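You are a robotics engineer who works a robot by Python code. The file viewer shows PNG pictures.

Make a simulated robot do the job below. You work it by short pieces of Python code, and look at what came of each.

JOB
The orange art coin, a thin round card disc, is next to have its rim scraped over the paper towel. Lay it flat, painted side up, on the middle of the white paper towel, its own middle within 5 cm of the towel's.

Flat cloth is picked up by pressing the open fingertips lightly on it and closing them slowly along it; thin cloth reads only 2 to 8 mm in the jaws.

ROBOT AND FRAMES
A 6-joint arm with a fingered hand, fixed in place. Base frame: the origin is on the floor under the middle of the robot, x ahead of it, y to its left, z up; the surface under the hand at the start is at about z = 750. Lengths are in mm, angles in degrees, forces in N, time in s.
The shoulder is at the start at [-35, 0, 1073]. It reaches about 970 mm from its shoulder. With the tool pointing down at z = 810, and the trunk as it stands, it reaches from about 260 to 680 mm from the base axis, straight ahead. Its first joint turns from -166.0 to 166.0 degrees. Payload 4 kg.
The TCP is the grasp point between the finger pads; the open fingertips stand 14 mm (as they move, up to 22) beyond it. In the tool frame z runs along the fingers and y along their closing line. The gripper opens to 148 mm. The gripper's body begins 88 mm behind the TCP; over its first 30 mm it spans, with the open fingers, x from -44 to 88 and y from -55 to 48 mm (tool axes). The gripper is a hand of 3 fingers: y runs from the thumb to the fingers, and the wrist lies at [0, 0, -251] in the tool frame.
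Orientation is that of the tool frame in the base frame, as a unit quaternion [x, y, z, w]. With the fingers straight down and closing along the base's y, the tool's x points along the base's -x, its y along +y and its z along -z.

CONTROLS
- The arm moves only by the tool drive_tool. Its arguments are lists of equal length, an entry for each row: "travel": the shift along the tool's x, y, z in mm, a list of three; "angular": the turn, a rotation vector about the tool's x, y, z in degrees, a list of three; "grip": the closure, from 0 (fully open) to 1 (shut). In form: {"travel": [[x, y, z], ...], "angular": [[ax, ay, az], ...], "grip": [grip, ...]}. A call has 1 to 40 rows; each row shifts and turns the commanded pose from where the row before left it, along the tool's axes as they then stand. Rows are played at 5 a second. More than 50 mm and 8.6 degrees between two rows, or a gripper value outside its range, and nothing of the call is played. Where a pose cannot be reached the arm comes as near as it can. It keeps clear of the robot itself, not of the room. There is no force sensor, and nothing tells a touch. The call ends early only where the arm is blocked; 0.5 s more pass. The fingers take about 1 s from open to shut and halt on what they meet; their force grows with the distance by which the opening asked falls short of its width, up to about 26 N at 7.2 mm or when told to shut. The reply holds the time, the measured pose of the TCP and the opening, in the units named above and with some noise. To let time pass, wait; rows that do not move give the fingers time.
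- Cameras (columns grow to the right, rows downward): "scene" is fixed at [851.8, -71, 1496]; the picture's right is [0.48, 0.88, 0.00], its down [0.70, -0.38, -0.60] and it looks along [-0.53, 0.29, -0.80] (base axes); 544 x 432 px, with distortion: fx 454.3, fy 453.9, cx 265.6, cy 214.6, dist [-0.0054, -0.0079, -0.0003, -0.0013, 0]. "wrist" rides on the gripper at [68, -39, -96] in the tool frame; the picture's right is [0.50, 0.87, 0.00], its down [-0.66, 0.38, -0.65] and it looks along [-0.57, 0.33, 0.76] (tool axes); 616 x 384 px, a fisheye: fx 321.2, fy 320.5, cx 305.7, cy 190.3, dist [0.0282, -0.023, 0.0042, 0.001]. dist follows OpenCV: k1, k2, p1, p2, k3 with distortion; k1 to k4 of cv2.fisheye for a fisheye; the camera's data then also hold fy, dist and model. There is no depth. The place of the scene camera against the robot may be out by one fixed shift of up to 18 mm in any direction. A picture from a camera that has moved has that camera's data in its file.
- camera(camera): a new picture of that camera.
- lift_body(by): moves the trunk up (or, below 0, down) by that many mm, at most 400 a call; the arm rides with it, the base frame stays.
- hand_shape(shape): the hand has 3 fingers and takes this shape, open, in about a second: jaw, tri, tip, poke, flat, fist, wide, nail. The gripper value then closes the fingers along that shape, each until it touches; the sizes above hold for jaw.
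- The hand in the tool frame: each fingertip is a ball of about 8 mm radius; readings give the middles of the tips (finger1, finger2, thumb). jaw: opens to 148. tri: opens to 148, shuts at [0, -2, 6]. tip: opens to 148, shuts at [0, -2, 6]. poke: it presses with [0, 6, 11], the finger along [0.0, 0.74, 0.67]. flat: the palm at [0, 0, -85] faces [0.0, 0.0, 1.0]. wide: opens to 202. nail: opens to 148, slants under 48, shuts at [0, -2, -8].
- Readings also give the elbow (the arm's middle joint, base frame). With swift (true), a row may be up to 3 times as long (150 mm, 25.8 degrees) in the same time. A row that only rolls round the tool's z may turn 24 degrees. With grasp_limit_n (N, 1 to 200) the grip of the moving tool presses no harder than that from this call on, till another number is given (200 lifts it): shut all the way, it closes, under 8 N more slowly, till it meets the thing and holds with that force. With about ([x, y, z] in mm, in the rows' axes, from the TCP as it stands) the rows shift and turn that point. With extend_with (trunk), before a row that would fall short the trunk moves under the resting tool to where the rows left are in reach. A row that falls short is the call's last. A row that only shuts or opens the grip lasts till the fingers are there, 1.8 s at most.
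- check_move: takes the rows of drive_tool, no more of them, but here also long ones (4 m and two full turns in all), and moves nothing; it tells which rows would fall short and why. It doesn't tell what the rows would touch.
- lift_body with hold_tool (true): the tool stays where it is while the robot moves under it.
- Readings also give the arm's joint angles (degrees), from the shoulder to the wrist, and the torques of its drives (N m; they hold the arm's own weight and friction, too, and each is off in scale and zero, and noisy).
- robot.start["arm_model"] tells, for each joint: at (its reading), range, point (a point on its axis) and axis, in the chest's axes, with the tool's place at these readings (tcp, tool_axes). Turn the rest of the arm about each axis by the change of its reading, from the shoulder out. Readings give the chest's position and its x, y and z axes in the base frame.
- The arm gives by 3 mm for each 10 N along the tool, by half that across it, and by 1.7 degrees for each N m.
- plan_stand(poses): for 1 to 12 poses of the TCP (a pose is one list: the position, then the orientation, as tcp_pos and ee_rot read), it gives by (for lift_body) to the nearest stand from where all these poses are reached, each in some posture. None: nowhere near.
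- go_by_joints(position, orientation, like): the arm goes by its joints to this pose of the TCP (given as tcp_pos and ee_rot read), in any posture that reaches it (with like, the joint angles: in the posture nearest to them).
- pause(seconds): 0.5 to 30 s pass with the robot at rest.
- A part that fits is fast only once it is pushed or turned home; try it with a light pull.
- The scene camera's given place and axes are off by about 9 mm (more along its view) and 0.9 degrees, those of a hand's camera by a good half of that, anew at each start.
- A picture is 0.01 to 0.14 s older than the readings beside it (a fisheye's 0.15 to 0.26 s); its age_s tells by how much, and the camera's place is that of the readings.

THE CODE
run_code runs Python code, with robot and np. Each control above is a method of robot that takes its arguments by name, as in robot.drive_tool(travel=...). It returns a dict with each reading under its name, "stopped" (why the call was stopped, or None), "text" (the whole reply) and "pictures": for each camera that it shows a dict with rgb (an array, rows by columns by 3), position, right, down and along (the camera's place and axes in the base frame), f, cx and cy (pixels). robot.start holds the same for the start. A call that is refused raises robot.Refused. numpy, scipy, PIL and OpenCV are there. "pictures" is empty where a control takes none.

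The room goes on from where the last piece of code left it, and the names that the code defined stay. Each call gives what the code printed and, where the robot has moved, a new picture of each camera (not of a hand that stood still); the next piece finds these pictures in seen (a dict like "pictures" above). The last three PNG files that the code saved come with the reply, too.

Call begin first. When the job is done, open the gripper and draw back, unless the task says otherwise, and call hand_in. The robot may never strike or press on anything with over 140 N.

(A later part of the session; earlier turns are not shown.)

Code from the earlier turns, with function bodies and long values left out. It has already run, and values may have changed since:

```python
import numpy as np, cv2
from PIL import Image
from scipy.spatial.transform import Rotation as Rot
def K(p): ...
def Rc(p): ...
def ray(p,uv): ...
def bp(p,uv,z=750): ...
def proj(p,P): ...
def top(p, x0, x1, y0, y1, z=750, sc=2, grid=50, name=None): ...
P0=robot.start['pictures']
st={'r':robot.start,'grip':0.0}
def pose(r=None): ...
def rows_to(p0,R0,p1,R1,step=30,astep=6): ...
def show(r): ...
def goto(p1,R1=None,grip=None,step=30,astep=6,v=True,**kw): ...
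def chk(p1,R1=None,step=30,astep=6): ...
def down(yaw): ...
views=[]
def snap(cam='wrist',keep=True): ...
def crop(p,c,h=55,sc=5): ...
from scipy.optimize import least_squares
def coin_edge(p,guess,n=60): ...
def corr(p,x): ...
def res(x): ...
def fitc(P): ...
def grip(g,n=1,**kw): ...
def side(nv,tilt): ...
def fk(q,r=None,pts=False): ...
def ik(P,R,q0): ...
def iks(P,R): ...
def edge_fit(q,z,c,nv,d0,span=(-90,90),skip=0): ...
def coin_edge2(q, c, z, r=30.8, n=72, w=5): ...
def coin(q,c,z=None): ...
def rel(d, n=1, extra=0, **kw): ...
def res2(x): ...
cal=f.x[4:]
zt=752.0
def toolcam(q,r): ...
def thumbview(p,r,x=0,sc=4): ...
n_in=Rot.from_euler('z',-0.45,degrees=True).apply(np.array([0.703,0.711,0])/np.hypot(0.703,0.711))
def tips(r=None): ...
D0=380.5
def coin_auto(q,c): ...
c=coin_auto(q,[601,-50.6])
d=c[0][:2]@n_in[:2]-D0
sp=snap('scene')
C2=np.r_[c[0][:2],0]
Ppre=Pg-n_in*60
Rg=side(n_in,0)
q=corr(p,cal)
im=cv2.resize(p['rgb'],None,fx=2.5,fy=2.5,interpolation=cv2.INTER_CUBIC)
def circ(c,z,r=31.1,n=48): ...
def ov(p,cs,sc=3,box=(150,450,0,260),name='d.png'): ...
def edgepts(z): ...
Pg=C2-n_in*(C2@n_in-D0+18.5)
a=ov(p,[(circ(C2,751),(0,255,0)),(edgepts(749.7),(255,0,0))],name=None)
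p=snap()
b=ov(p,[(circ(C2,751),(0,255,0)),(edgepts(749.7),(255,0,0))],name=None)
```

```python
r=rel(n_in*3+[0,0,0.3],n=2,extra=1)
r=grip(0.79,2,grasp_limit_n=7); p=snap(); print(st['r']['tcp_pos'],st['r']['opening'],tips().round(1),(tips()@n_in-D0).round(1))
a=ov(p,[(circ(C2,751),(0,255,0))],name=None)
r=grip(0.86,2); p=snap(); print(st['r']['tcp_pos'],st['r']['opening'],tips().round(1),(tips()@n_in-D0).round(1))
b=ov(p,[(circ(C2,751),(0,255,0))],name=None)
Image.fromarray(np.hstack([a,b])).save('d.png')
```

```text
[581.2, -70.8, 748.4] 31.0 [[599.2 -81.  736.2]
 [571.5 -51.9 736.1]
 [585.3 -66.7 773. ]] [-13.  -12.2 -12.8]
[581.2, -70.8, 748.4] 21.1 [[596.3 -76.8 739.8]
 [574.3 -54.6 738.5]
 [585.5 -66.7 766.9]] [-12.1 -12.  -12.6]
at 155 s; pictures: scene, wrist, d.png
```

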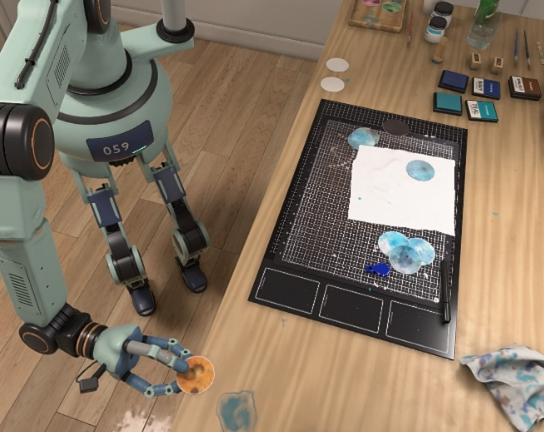

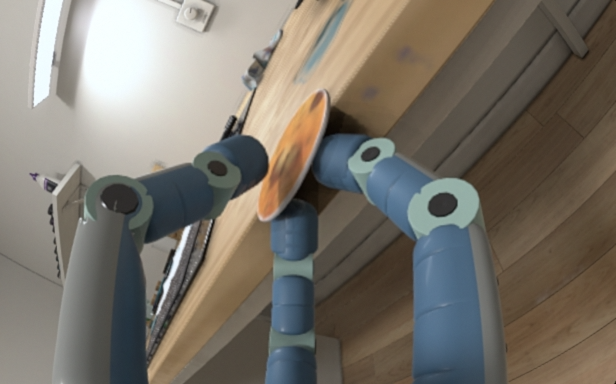

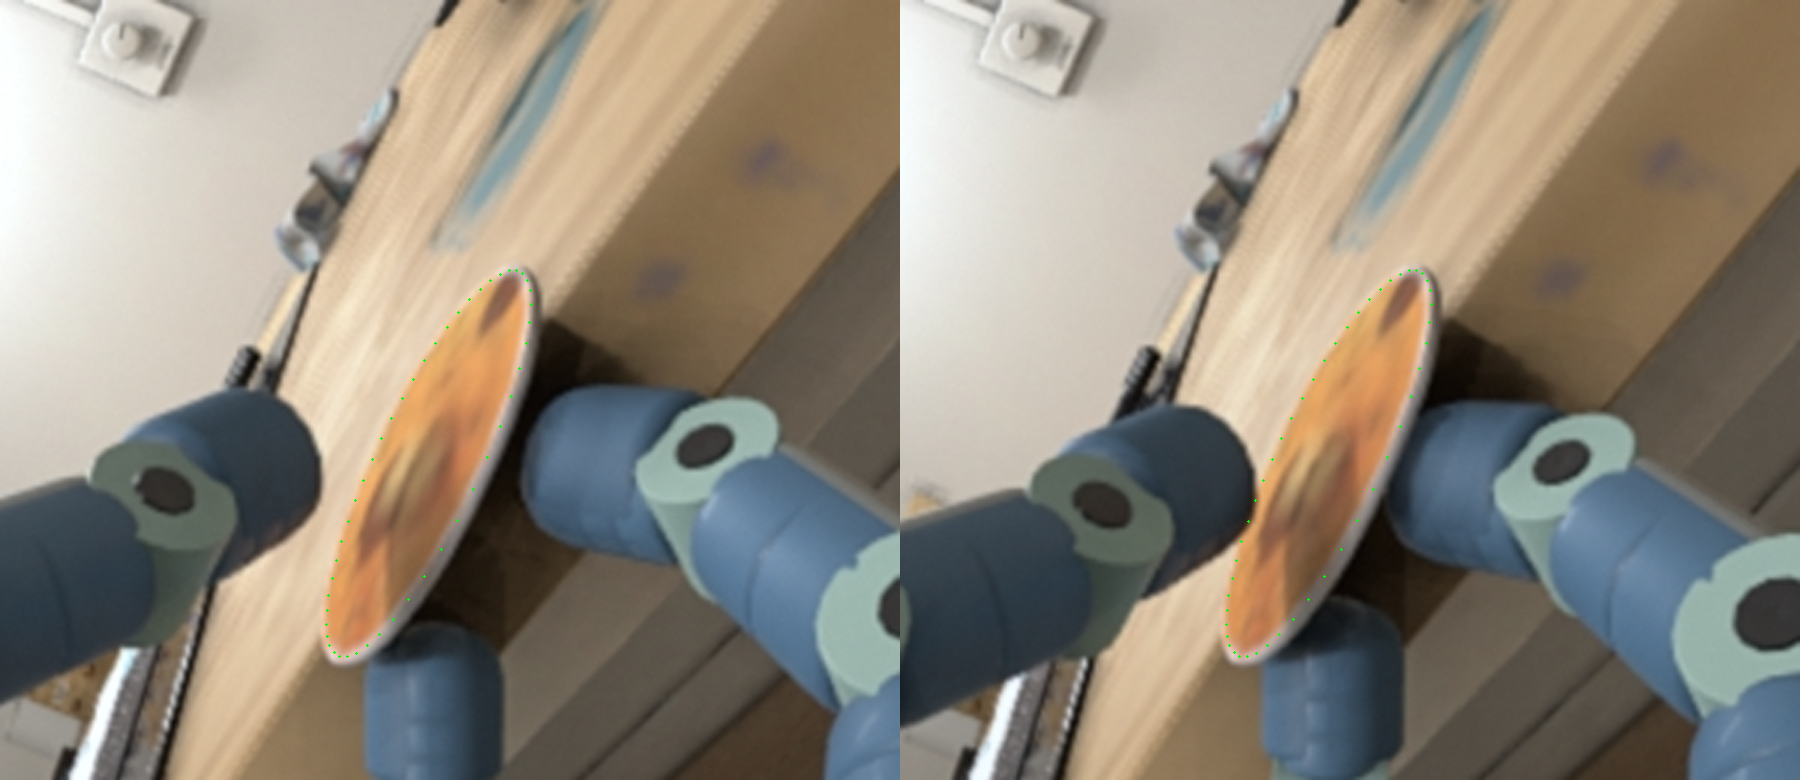

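```python
r=grip(0.91,2); p=snap(keep=False); print(st['r']['tcp_pos'],st['r']['opening'],st['r']['fingertips'])
a=ov(p,[(circ(C2,751),(0,255,0))],name=None)
r=grip(1.0,3,grasp_limit_n=7); p=snap(keep=False); show(st['r'])
b=ov(p,[(circ(C2,751),(0,255,0))],name=None)
Image.fromarray(np.hstack([a,b])).save('d.png')
```

```text
[581.2, -70.8, 748.4] 13.9 [[12.7, 8.0, 6.2], [-12.8, 7.7, 6.0], [0.4, -14.9, 6.7]]
t 158.7 stop None tcp [581.2, -70.8, 748.4] q [0.653, -0.273, 0.274, -0.651] open 2.5 
  tips [[6.1, 4.2, 4.6], [-6.0, 4.2, 4.8], [0.2, -9.3, 5.7]] 
  j [27.0, 75.6, 0.0, 80.8, 109.2, 89.2, 15.4] tq [1.34, -22.82, 0.97, -3.98, 0.37, 0.7, -0.05]
at 159 s; pictures: scene, wrist, d.png
```

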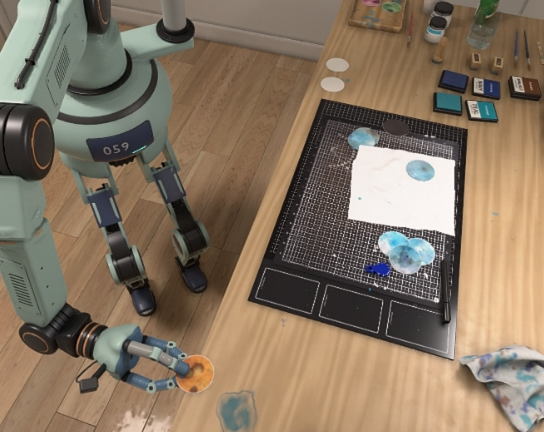

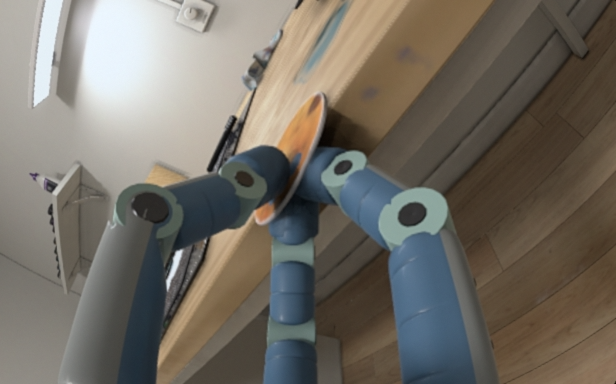

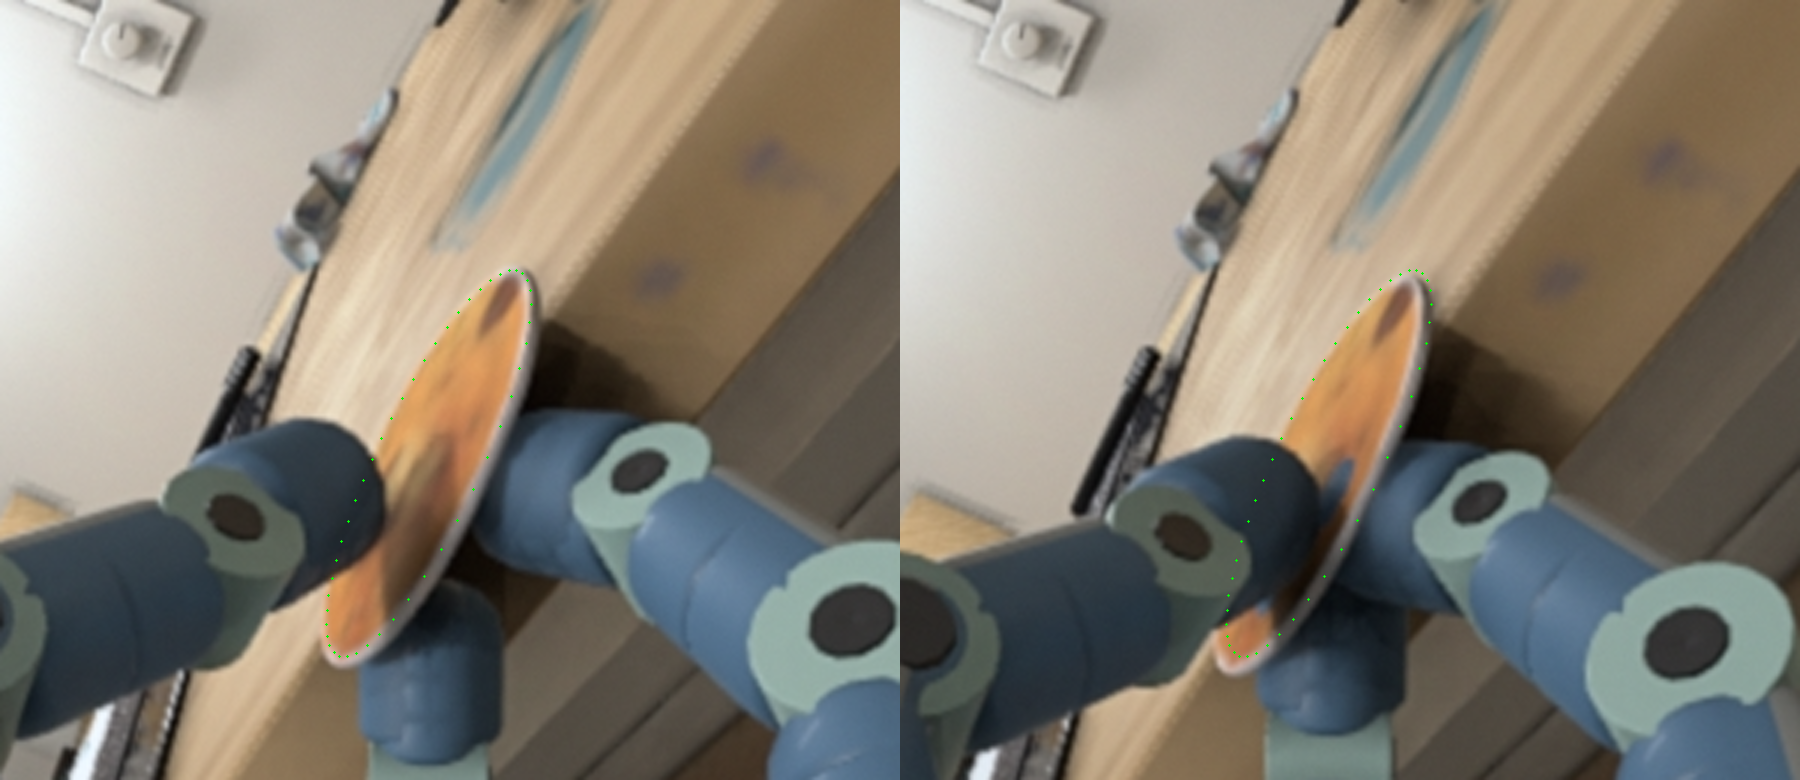

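```python
r=rel([0,0,4],n=4,extra=1); p=snap(keep=False); print(st['r']['opening'],st['r']['fingertips'])
a=ov(p,[(circ(C2,755),(0,255,0))],name=None)
r=rel([0,0,11],n=5,extra=1); p=snap(keep=False); show(st['r'])
b=ov(p,[(circ(C2,766),(0,255,0))],name=None)
Image.fromarray(np.hstack([a,b])).save('d.png')
```

```text
2.4 [[6.1, 4.2, 4.6], [-6.0, 4.2, 4.8], [0.2, -9.3, 5.7]]
t 162.1 stop None tcp [580.3, -70.2, 762.6] q [0.653, -0.273, 0.274, -0.651] open 1.7 
  tips [[6.9, 3.3, 6.0], [-6.0, 4.2, 4.8], [-0.2, -10.7, 6.6]] 
  j [27.0, 73.6, 0.0, 82.7, 109.2, 89.2, 15.4] tq [1.06, -21.99, 1.37, -3.8, 0.42, 0.82, -0.06]
at 162 s; pictures: scene, wrist, d.png
```

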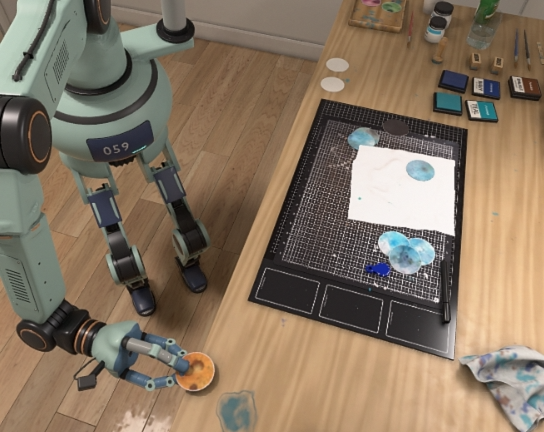

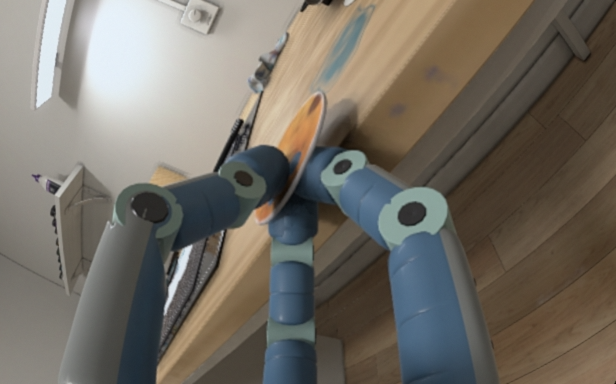

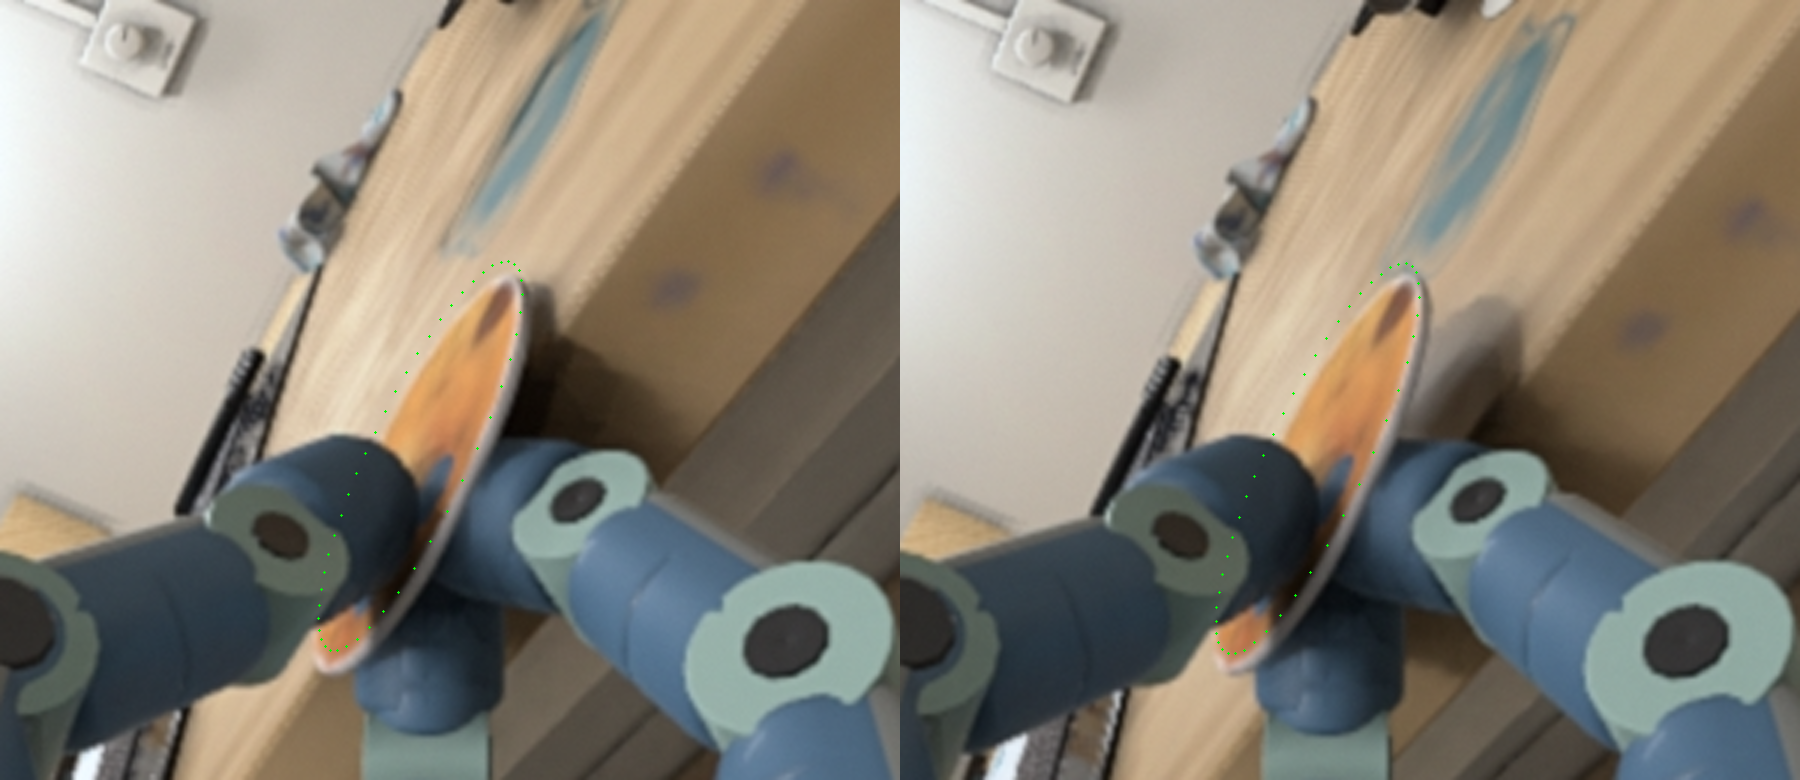

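```python
def tri(obs):
    A=np.zeros((3,3)); b=np.zeros(3)
    for q,uv in obs:
        d=ray(q,[uv])[0]; M=np.eye(3)-np.outer(d,d); A+=M; b+=M@q['position']
    return np.linalg.solve(A,b)
q0=corr(views[0][0],cal); q1=corr(views[1][0],cal)
def towel(q,z,box=(250,650,300,700)):
    im=top(q,*box,z=z,sc=2,grid=0); hsv=cv2.cvtColor(im,cv2.COLOR_RGB2HSV)
    m=((hsv[...,1]<30)&(hsv[...,2]>175)).astype(np.uint8); m=cv2.morphologyEx(m,cv2.MORPH_OPEN,np.ones((9,9),np.uint8))
    nl,lab,s_,cen=cv2.connectedComponentsWithStats(m); k=1+np.argmax(s_[1:,4])
    h=cv2.convexHull(np.argwhere(lab==k)[:,::-1].astype(np.int32)); M=cv2.moments(h)
    return np.array([box[0]+M['m10']/M['m00']/2,box[3]-M['m01']/M['m00']/2]),cv2.minAreaRect(h)[1]
print(towel(q0,755),towel(P0['scene'],755))
ims=[top(q,250,650,300,700,z=755,sc=1.8) for q in (q0,q1)]
Image.fromarray(np.hstack(ims)).save('c.png')
# coin in the hand
P,R=pose(); print('coin centre in tool frame (from before the lift)',R.inv().apply(np.r_[C2[:2],764.5]-P).round(1))
def hd(a): return np.array([np.cos(np.radians(a)),np.sin(np.radians(a)),0])
way=[([580,-70,850],side(n_in,0)),([600,20,880],side(hd(60),10)),([560,230,890],side(hd(95),20)),([455,455,870],side(hd(115),35)),([455,455,785],side(hd(115),35))]
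qj=np.array(st['r']['joint angles']); pa,Ra=pose()
for pb,Rb in way:
    pb=np.array(pb,float)
    for s_ in (0.5,1):
        qj,e=ik(pa+(pb-pa)*s_,Ra*Rot.from_rotvec((Ra.inv()*Rb).as_rotvec()*s_),qj); PP=fk(qj,pts=True)[2]; print(qj.round(0),round(e,1),'wrist',PP[5].round(0))
    pa,Ra=pb,Rb
```

```text
(array([437.60026779, 508.11768443]), (458.62811279296875, 468.1028137207031)) (array([439.03610122, 487.23967716]), (444.14453125, 447.5472412109375))
coin centre in tool frame (from before the lift) [ 2.2 -1.9 25.5]
[ 27.  67.   0.  89. 109.  89.  16.] 0.0 wrist [ 402. -246.  807.]
[ 28.  61.   0.  94. 108.  89.  18.] 0.0 wrist [ 402. -247.  850.]
[ 24.  57.   0.  92. 102.  84.  22.] 0.0 wrist [ 438. -223.  887.]
[20. 54.  0. 89. 96. 79. 29.] 0.0 wrist [ 477. -194.  924.]
[11. 52.  0. 84. 84. 78. 34.] 0.0 wrist [ 527. -111.  950.]
[ 0. 54.  0. 73. 72. 79. 44.] 0.0 wrist [581.  -5. 976.]
[-12.  52.   0.  75.  67.  71.  46.] 0.0 wrist [564. 127. 996.]
[-25.  54.   0.  68.  58.  66.  56.] 0.0 wrist [ 542.  269. 1014.]
[-25.  59.   0.  66.  59.  65.  53.] 0.0 wrist [542. 269. 971.]
[-24.  64.   0.  63.  60.  64.  51.] 0.0 wrist [542. 269. 929.]
at 162 s; pictures: c.png
```

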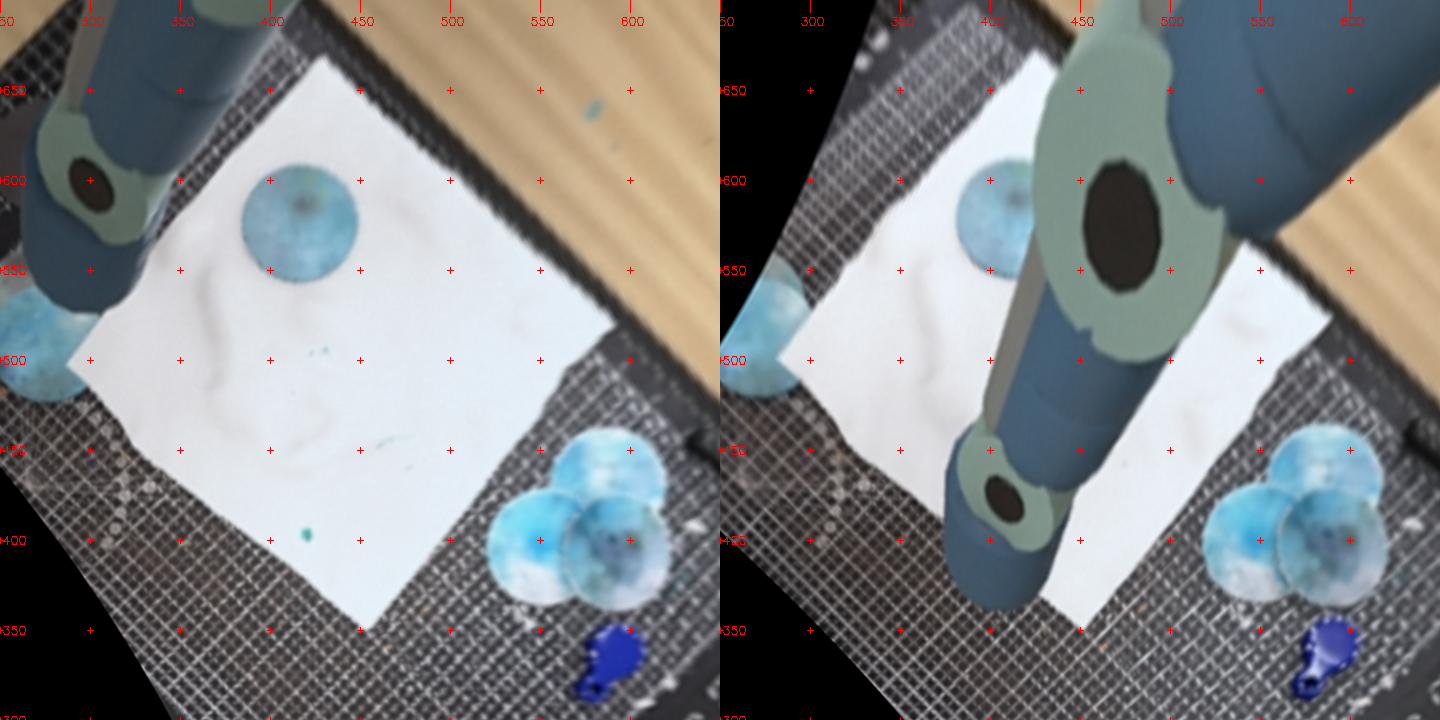

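```python
way=[([582,-68,850],side(n_in,0)),([600,20,880],side(hd(60),10)),([560,230,885],side(hd(95),20))]
for pb,Rb in way:
    t=chk(pb,Rb,step=12,astep=2.5); print(t.split('\n')[0])
    if not t.startswith('every'): break
    r=goto(pb,Rb,step=12,astep=2.5)
    if r['stopped'] or r['opening']<0.6: break
p=snap(keep=False)
```

```text
every row is in reach
t 164.2 stop None tcp [584.4, -70.5, 850.0] q [0.654, -0.27, 0.271, -0.652] open 1.4 
  tips [[6.9, 3.3, 6.0], [-6.3, 3.7, 6.4], [-0.2, -10.7, 6.6]] 
  j [27.6, 61.1, 0.0, 92.5, 108.2, 88.6, 18.1] tq [0.99, -21.65, 1.28, -3.8, 0.42, 0.84, -0.13]
every row is in reach
t 166.5 stop None tcp [598.4, 19.9, 878.4] q [0.74, -0.197, 0.166, -0.621] open 1.5 
  tips [[6.9, 3.3, 6.0], [-6.3, 3.7, 6.4], [-0.2, -10.7, 6.6]] 
  j [20.1, 53.7, 0.0, 89.3, 95.7, 79.4, 28.5] tq [0.67, -21.93, 1.16, -5.68, 0.56, 0.73, -0.07]
every row is in reach
t 170.4 stop None tcp [560.9, 231.7, 886.7] q [0.817, 0.035, -0.024, -0.575] open 1.5 
  tips [[6.9, 3.3, 6.0], [-6.3, 3.7, 6.4], [-0.2, -10.7, 6.6]] 
  j [0.3, 54.7, 0.0, 73.1, 72.9, 78.9, 43.2] tq [-1.18, -23.78, 1.16, -6.63, 0.84, 0.51, -0.11]
at 171 s; pictures: scene, wrist
```

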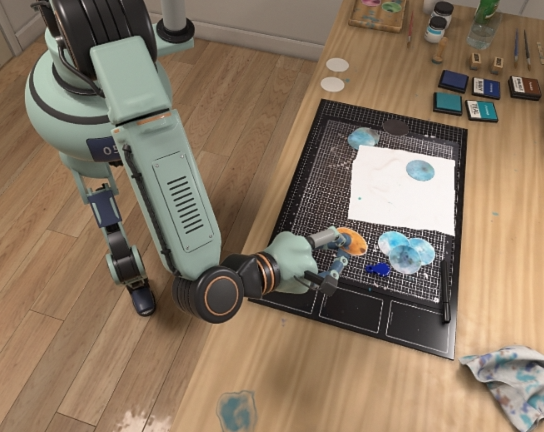

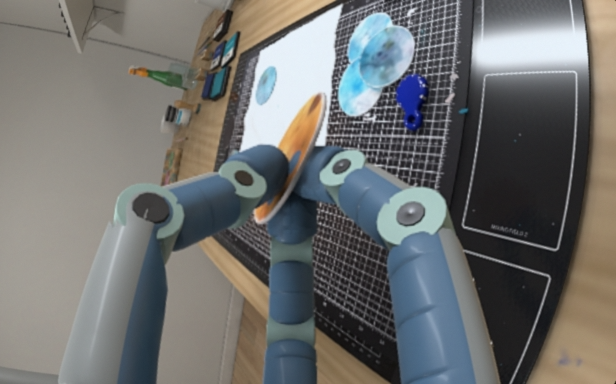

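```python
pA=snap()
H=hd(112); Rp=side(H,35); T=np.array([441.,499,0])
far=np.array([1.5,-1.3,55.5])  # far rim, tool frame
Pfin=T+H*31.5+[0,0,755]-Rp.apply(far); print(Pfin)
pb=Pfin+[0,0,50]-H*40
print(chk(pb,Rp,step=12,astep=2.5)); r=goto(pb,Rp,step=12,astep=2.5); pB=snap()
r=goto(Pfin+[0,0,35],Rp,step=8); pC=snap()
ims=[top(corr(p,cal),250,650,300,700,z=755,sc=1.5) for p in (pA,pB,pC)]
Image.fromarray(np.hstack(ims)).save('c.png')
P,R=pose(); t=np.linspace(0,2*np.pi,48,endpoint=False)
ring=P+R.apply(np.c_[1.5+31.1*np.cos(t),np.full(48,-2.2),24+31.1*np.sin(t)])
ov(pC,[(ring,(0,255,0)),(circ(T,756),(255,0,0))],sc=4);
```

```text
[445.1191582  484.80052495 785.76859456]
every row is in reach
fingertips at the last pose, as now bent (base frame): [[465.0, 453.0, 829.0], [453.0, 448.0, 829.0], [456.0, 457.0, 840.0]]
t 176.1 stop None tcp [461.8, 448.5, 833.7] q [0.872, 0.169, -0.09, -0.45] open 1.1 
  tips [[6.9, 3.3, 6.0], [-6.8, 3.9, 6.8], [0.8, -8.8, 6.4]] 
  j [-24.1, 56.5, 0.0, 69.0, 60.6, 62.7, 53.6] tq [-2.73, -24.16, 1.14, -6.88, 0.87, 0.25, -0.06]
t 178.1 stop None tcp [443.3, 486.0, 822.9] q [0.87, 0.171, -0.087, -0.454] open 1.1 
  tips [[6.9, 3.3, 6.0], [-6.8, 3.9, 6.8], [0.8, -8.8, 6.4]] 
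  j [-27.5, 58.2, 0.0, 68.6, 62.9, 59.8, 53.3] tq [-4.32, -24.29, 1.2, -6.69, 0.81, 0.25, -0.09]
at 179 s; pictures: scene, wrist, c.png, d.png
```

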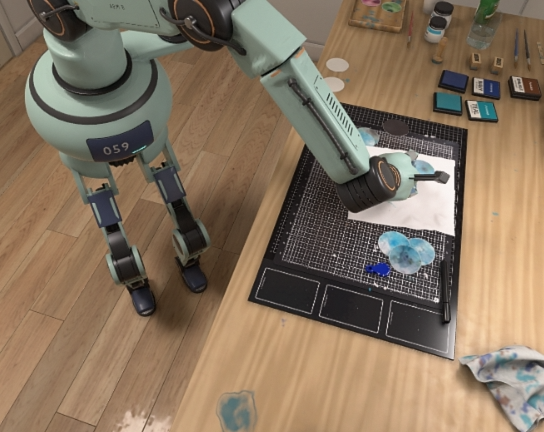

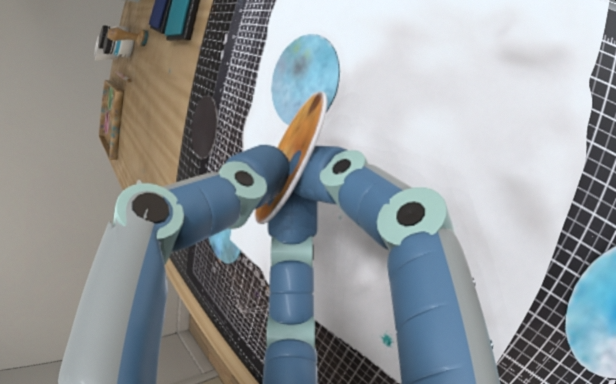

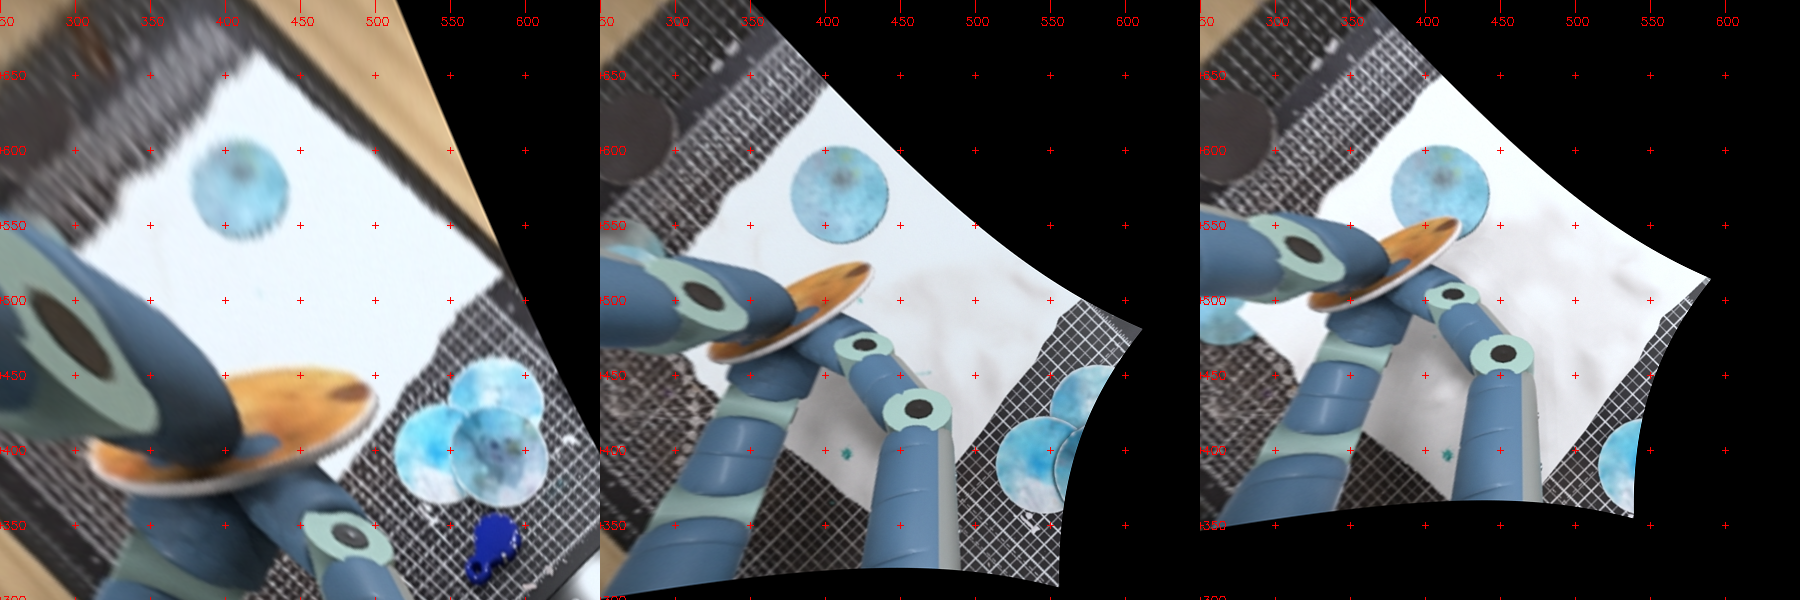

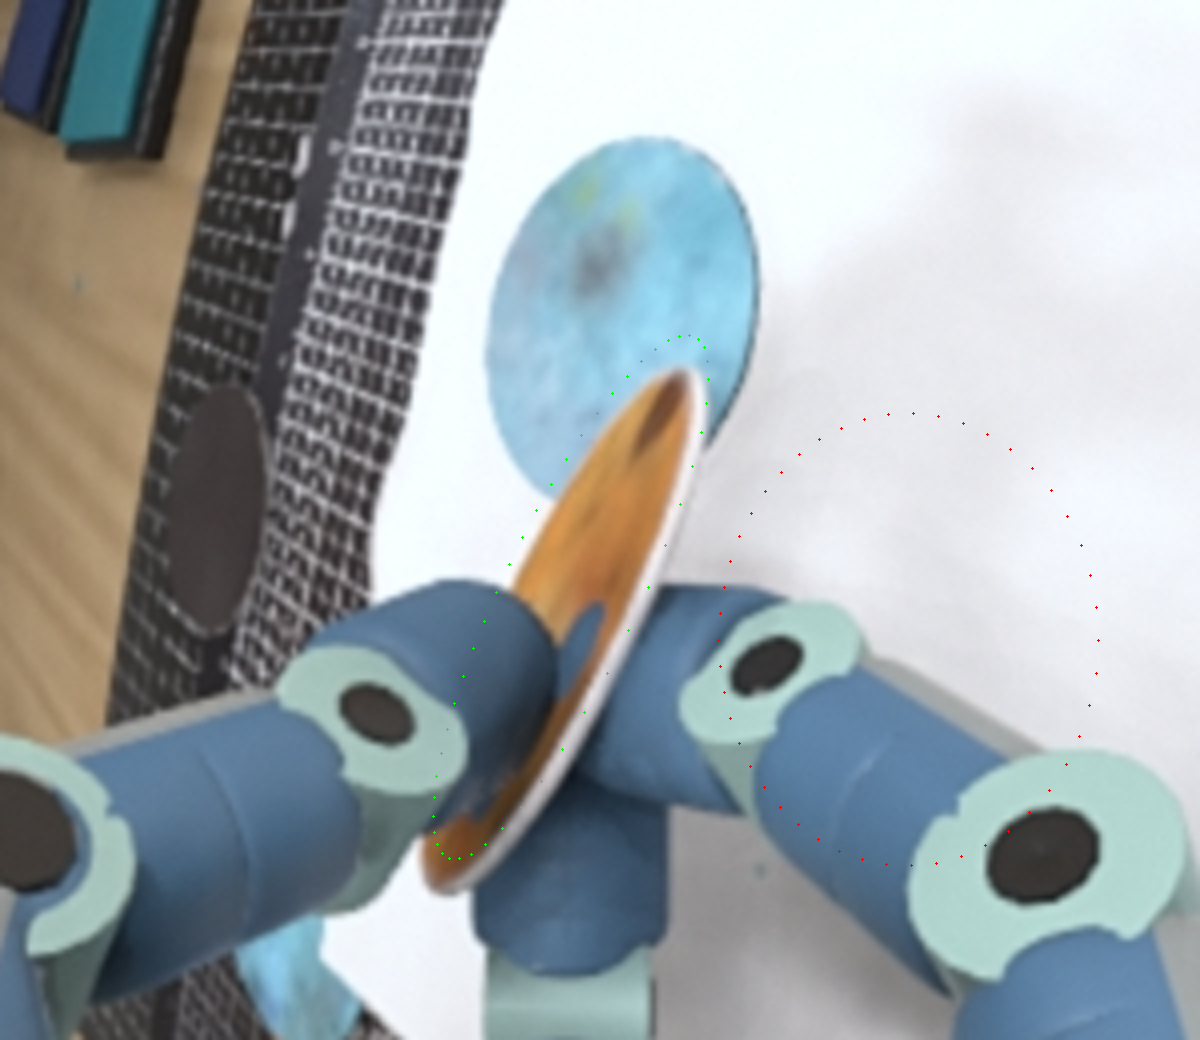

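```python
def blue(q,z):
    im=top(q,360,460,520,620,z=z,sc=5,grid=0); hsv=cv2.cvtColor(im,cv2.COLOR_RGB2HSV).astype(float)
    m=((im[...,0].astype(int)<205)&(im[...,2].astype(int)>im[...,0])).astype(np.uint8); m=cv2.morphologyEx(m,cv2.MORPH_CLOSE,np.ones((9,9),np.uint8))
    nl,lab,s_,cen=cv2.connectedComponentsWithStats(m); k=lab[250,250]
    c=max(cv2.findContours((lab==k).astype(np.uint8),cv2.RETR_EXTERNAL,cv2.CHAIN_APPROX_NONE)[0],key=len)[:,0]
    P=np.c_[360+c[:,0]/5,620-c[:,1]/5]
    return least_squares(lambda x:np.linalg.norm(P-x[:2],axis=1)-x[2],[410,571,32],loss='cauchy',f_scale=0.3).x
for nm,q in (('0',q0),('B',corr(pB,cal)),('C',corr(pC,cal))): print(nm,q['position'].round(0),blue(q,755).round(2),blue(q,758).round(2))
# held coin: fit outline points picked in the enlarged picture (top face's edge)
pts=np.array([[683,369],[640,402],[590,462],[545,525],[516,583],[424,850],[440,885],[490,842],[550,765],[610,665],[660,555],[690,460],[698,400]])/4+[150,0]-0.375
qt=toolcam(corr(pC,cal),st['r']); d=ray(qt,pts); o=qt['position']
def rr(x):
    nv=np.array([x[3],1,x[4]]); c=x[:3]; s=((c-o)@nv)/(d@nv); P=o+d*s[:,None]
    return np.r_[np.linalg.norm(P-c,axis=1)-31.5,(x[1]+2)/2,x[3]/0.1,x[4]/0.1]
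ff=least_squares(rr,[0,-2,22,0,0]); print(ff.x.round(3),ff.fun.round(1))
```

```text
0 [ 300.  299. 1087.] [416.  576.1  34.4] [414.94 573.59  34.07]
B [547. 424. 915.] [409.53 570.36  33.17] [412.1  567.62  32.55]
C [530. 460. 904.] [410.03 570.61  32.98] [412.45 568.36  32.32]
[-3.787 -0.36  26.028 -0.014 -0.04 ] [ 0.7 -0.5 -0.8  1.5 -0.9 -0.3  0.5 -0.7 -0.2  0.5  0.2 -0.4 -0.3  0.8
 -0.1 -0.4]
at 179 s; pictures: none, as the robot has not moved
```

```python
T=np.array([435.5,494,0]); far=np.array([-2,-0.5,56.5])
Pfin=T+H*31.5+[0,0,755]-Rp.apply(far); print(Pfin)
r=goto([Pfin[0],Pfin[1],800],Rp,step=5)
def omask(p):
    im=p['rgb'][80:150,275:340].astype(float); w=np.clip((im[...,0]-im[...,2]-25)/30,0,1); ys,xs=np.mgrid[:w.shape[0],:w.shape[1]]
    return np.round([w.sum(),(w*xs).sum()/w.sum(),(w*ys).sum()/w.sum()],2)
p=snap(keep=False); m0=omask(p); print(m0); seq=[p]
for k in range(10):
    r=rel([0,0,-1.5]); p=snap(keep=False); m=omask(p); seq.append(p)
    print(k,st['r']['tcp_pos'],m,st['r']['opening'],st['r']['joint torques'][1])
    if abs(m[1]-m0[1])>0.5 or abs(m[0]/m0[0]-1)>0.06 or st['r']['tcp_pos'][2]<785.5: break
Image.fromarray(np.hstack([ov(seq[0],[],name=None),ov(seq[-1],[],name=None)])).save('d.png')
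```

```text
[442.99926903 480.77759213 786.99749263]
t 180.0 stop None tcp [444.4, 479.1, 800.5] q [0.87, 0.17, -0.087, -0.455] open 1.1 
  tips [[6.9, 3.3, 6.0], [-6.8, 3.9, 6.8], [0.8, -8.8, 6.4]] 
  j [-26.9, 60.3, 0.0, 68.3, 63.7, 59.4, 51.2] tq [-3.2, -24.86, 1.18, -6.91, 0.86, 0.23, -0.13]
[1365.5    27.48   45.84]
0 [443.4, 479.0, 798.8] [1361.43   27.47   45.86] 1.1 -24.97
1 [444.1, 478.3, 796.3] [1348.83   27.41   45.98] 1.1 -24.91
2 [442.5, 478.5, 796.2] [1335.97   27.36   46.09] 1.1 -24.82
3 [442.9, 479.9, 793.3] [1347.1    27.41   45.99] 1.8 -24.72
4 [443.9, 479.5, 792.1] [1345.83   28.68   46.16] 1.7 -24.68
at 186 s; pictures: scene, wrist, d.png
```

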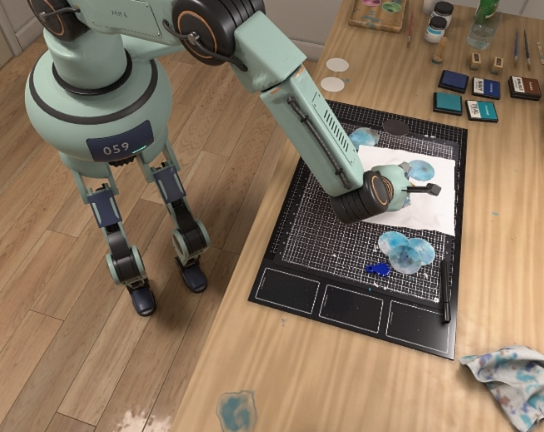

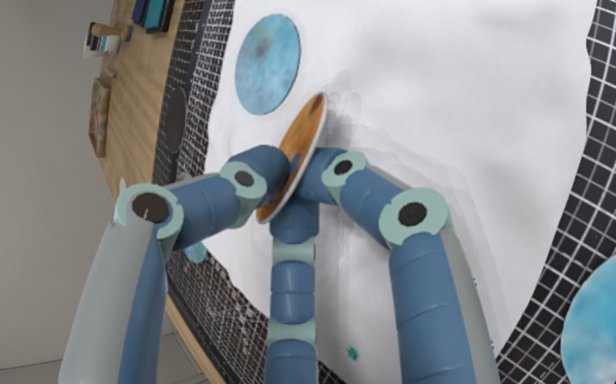

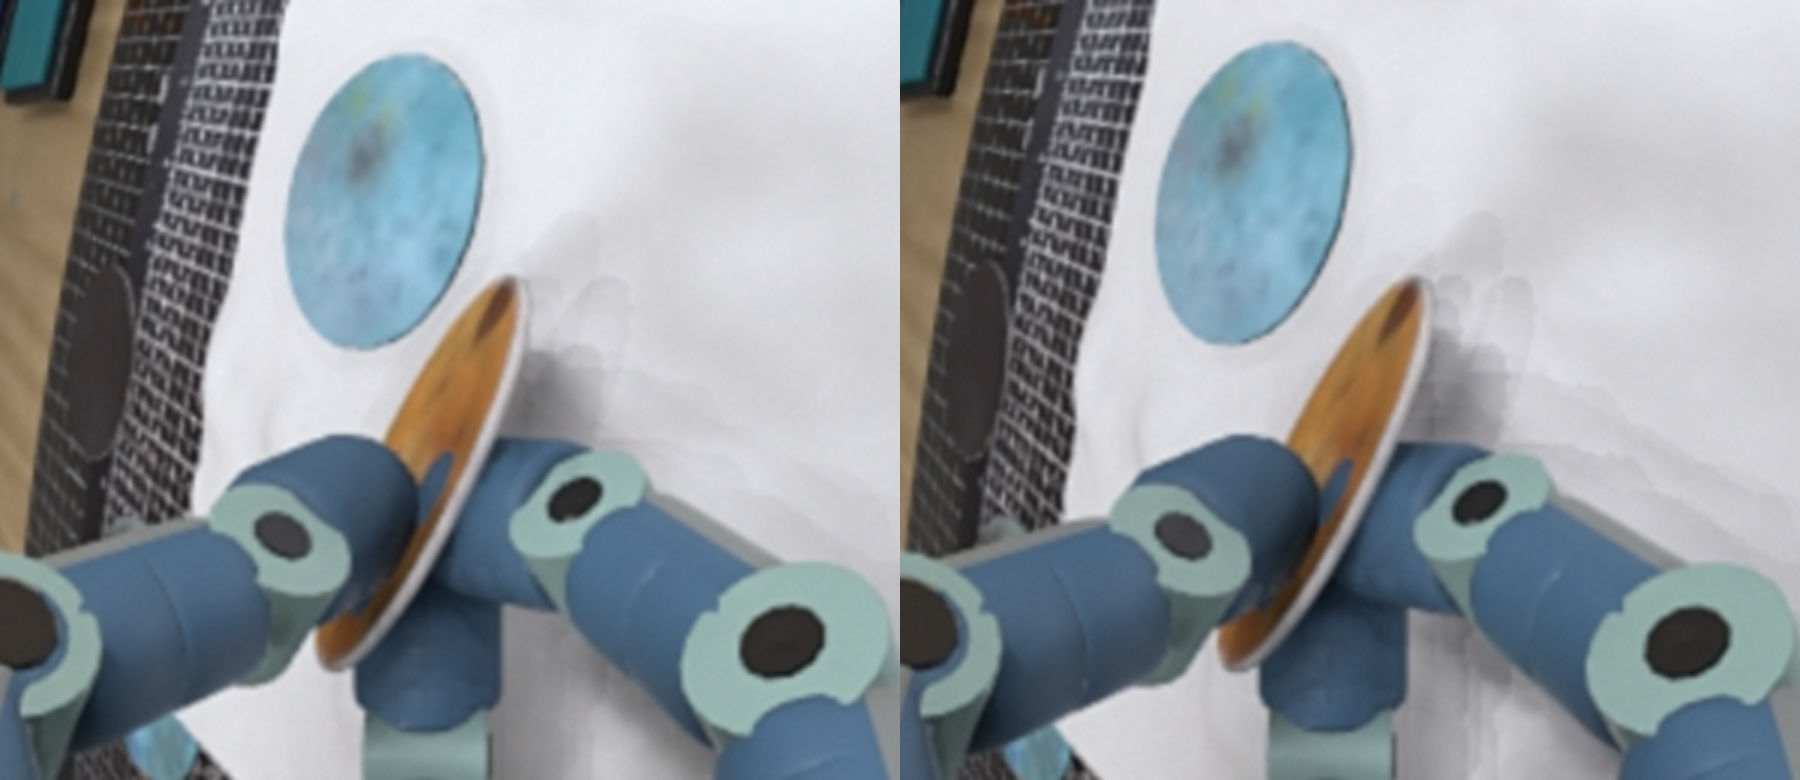

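```python
m0=omask(p); seq=[p]
for k in range(6):
    r=rel([0,0,-1.5]); p=snap(keep=False); m=omask(p); seq.append(p)
    print(k,st['r']['tcp_pos'],m,st['r']['opening'],st['r']['fingertips'],st['r']['joint torques'][1])
    if m[1]-m0[1]<-1.5 or abs(m[0]/m0[0]-1)>0.1 or st['r']['tcp_pos'][2]<785: break
Image.fromarray(np.hstack([ov(s_,[],name=None,box=(240,380,60,240),sc=4) for s_ in seq[-3:]])).save('d.png')
```

```text
0 [443.0, 479.2, 791.0] [1344.97   28.64   46.2 ] 1.7 [[6.3, 3.5, 4.7], [-5.7, 4.4, 5.2], [0.8, -8.8, 6.4]] -24.29
1 [444.2, 478.6, 789.6] [1360.8    28.47   46.15] 1.7 [[6.3, 3.5, 4.7], [-5.7, 4.4, 5.2], [0.8, -8.8, 6.4]] -24.87
2 [443.4, 478.3, 788.3] [1543.87   26.58   45.55] 1.7 [[6.3, 3.5, 4.7], [-5.7, 4.4, 5.2], [0.8, -8.8, 6.4]] -24.92
at 189 s; pictures: scene, wrist, d.png
```

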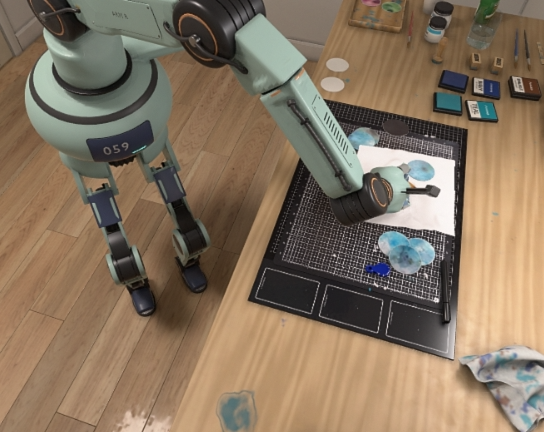

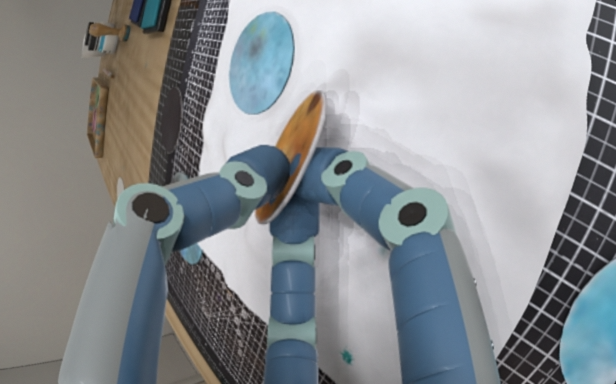

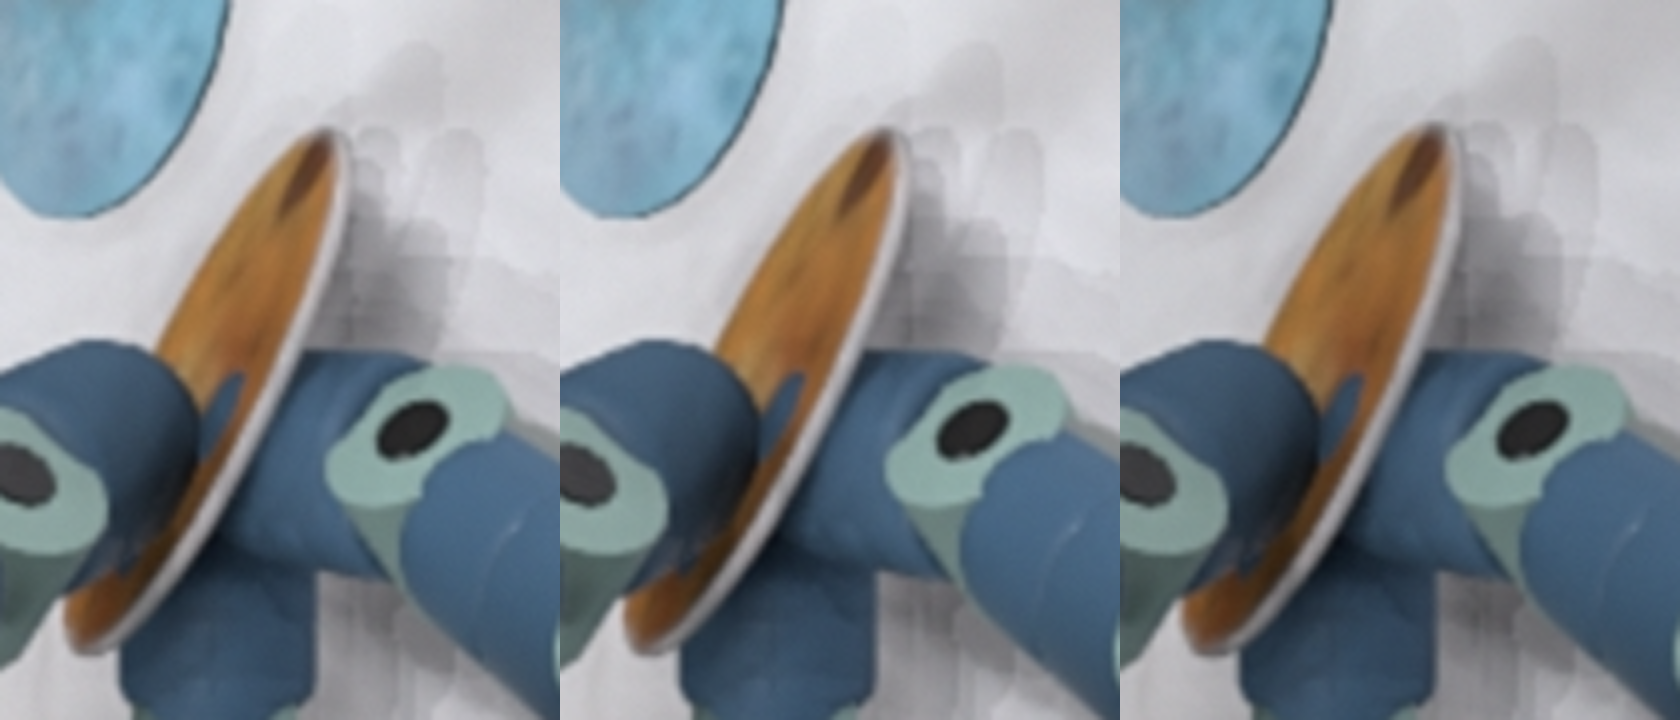

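```python
def gseq(gs):
    r=robot.drive_tool(travel=[[0,0,0]]*len(gs),angular=[[0,0,0]]*len(gs),grip=list(gs)); st['r']=r; st['grip']=gs[-1]; return r
seq=[]
for gs in ([0.95,0.92,0.89],[0.86,0.83,0.80],[0.77,0.74]):
    r=gseq(gs); p=snap(keep=False); seq.append(p); print(st['r']['opening'],tips().round(1))
Image.fromarray(np.hstack([ov(s_,[],name=None,box=(170,450,30,300),sc=2) for s_ in seq])).save('d.png')
```

```text
17.3 [[456.7 484.4 778.2]
 [430.7 473.1 778.1]
 [437.5 491.9 797.9]]
29.9 [[461.4 484.  775.7]
 [426.  469.9 775.8]
 [436.2 494.1 802.4]]
39.2 [[466.8 485.  774. ]
 [422.4 466.2 773.1]
 [436.2 496.9 807. ]]
at 194 s; pictures: scene, wrist, d.png
```

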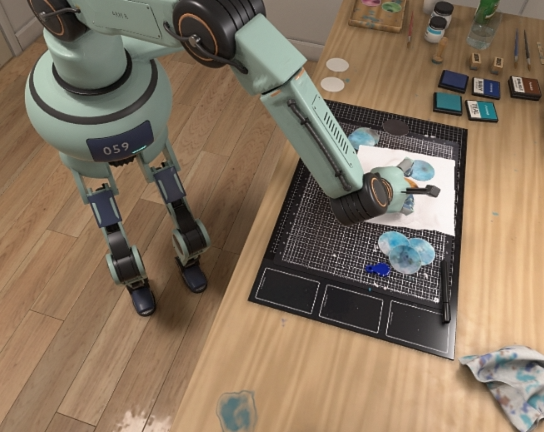

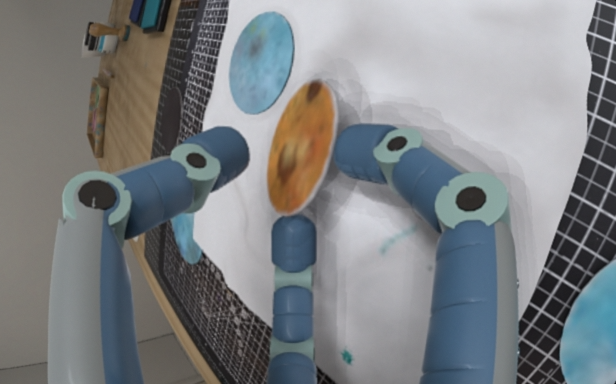

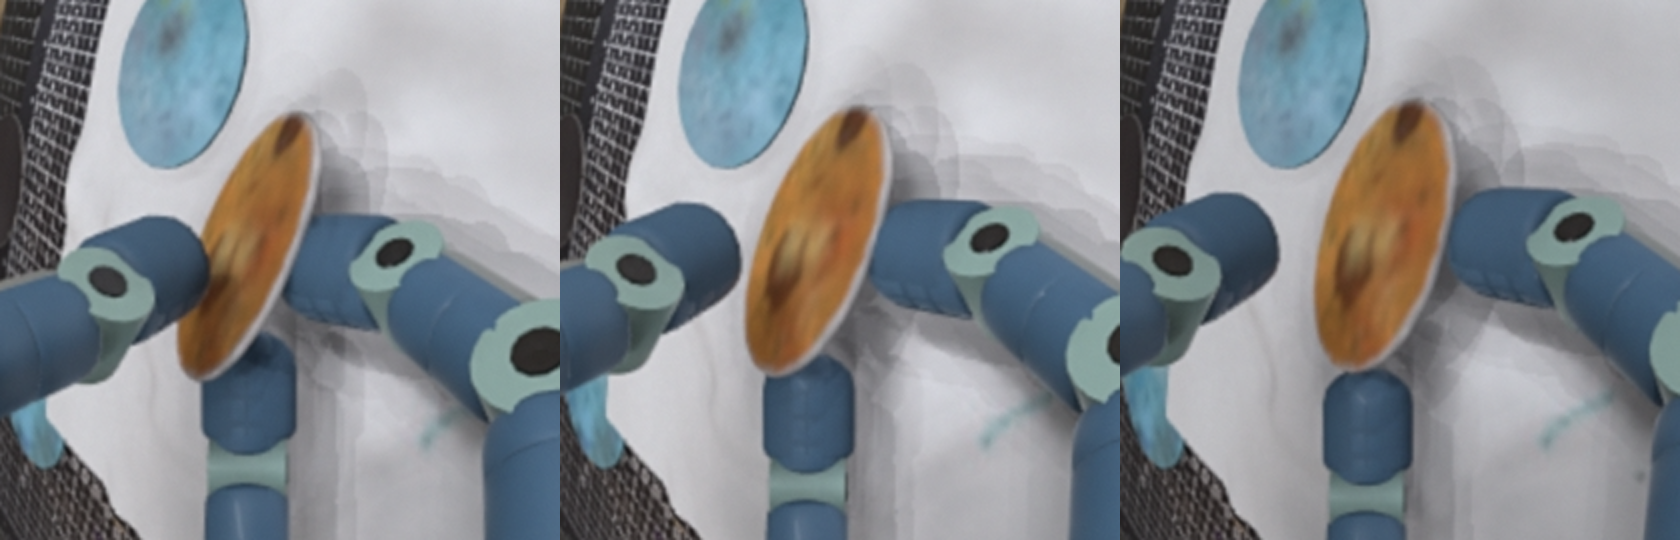

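```python
a=top(corr(p,cal),350,530,420,620,z=758.5,sc=3)
r=gseq([0.71,0.68]); p=snap(keep=False); b=top(corr(p,cal),350,530,420,620,z=758.5,sc=3)
r=rel(-H*20+[0,0,2],n=8,extra=1); p=snap(keep=False); c=top(corr(p,cal),350,530,420,620,z=758.5,sc=3); print(tips().round(1))
Image.fromarray(np.hstack([a,b,c])).save('c.png')
```

```text
[[478.9 468.  773.2]
 [427.8 448.  773.5]
 [442.9 483.3 811.9]]
at 198 s; pictures: scene, wrist, c.png
```

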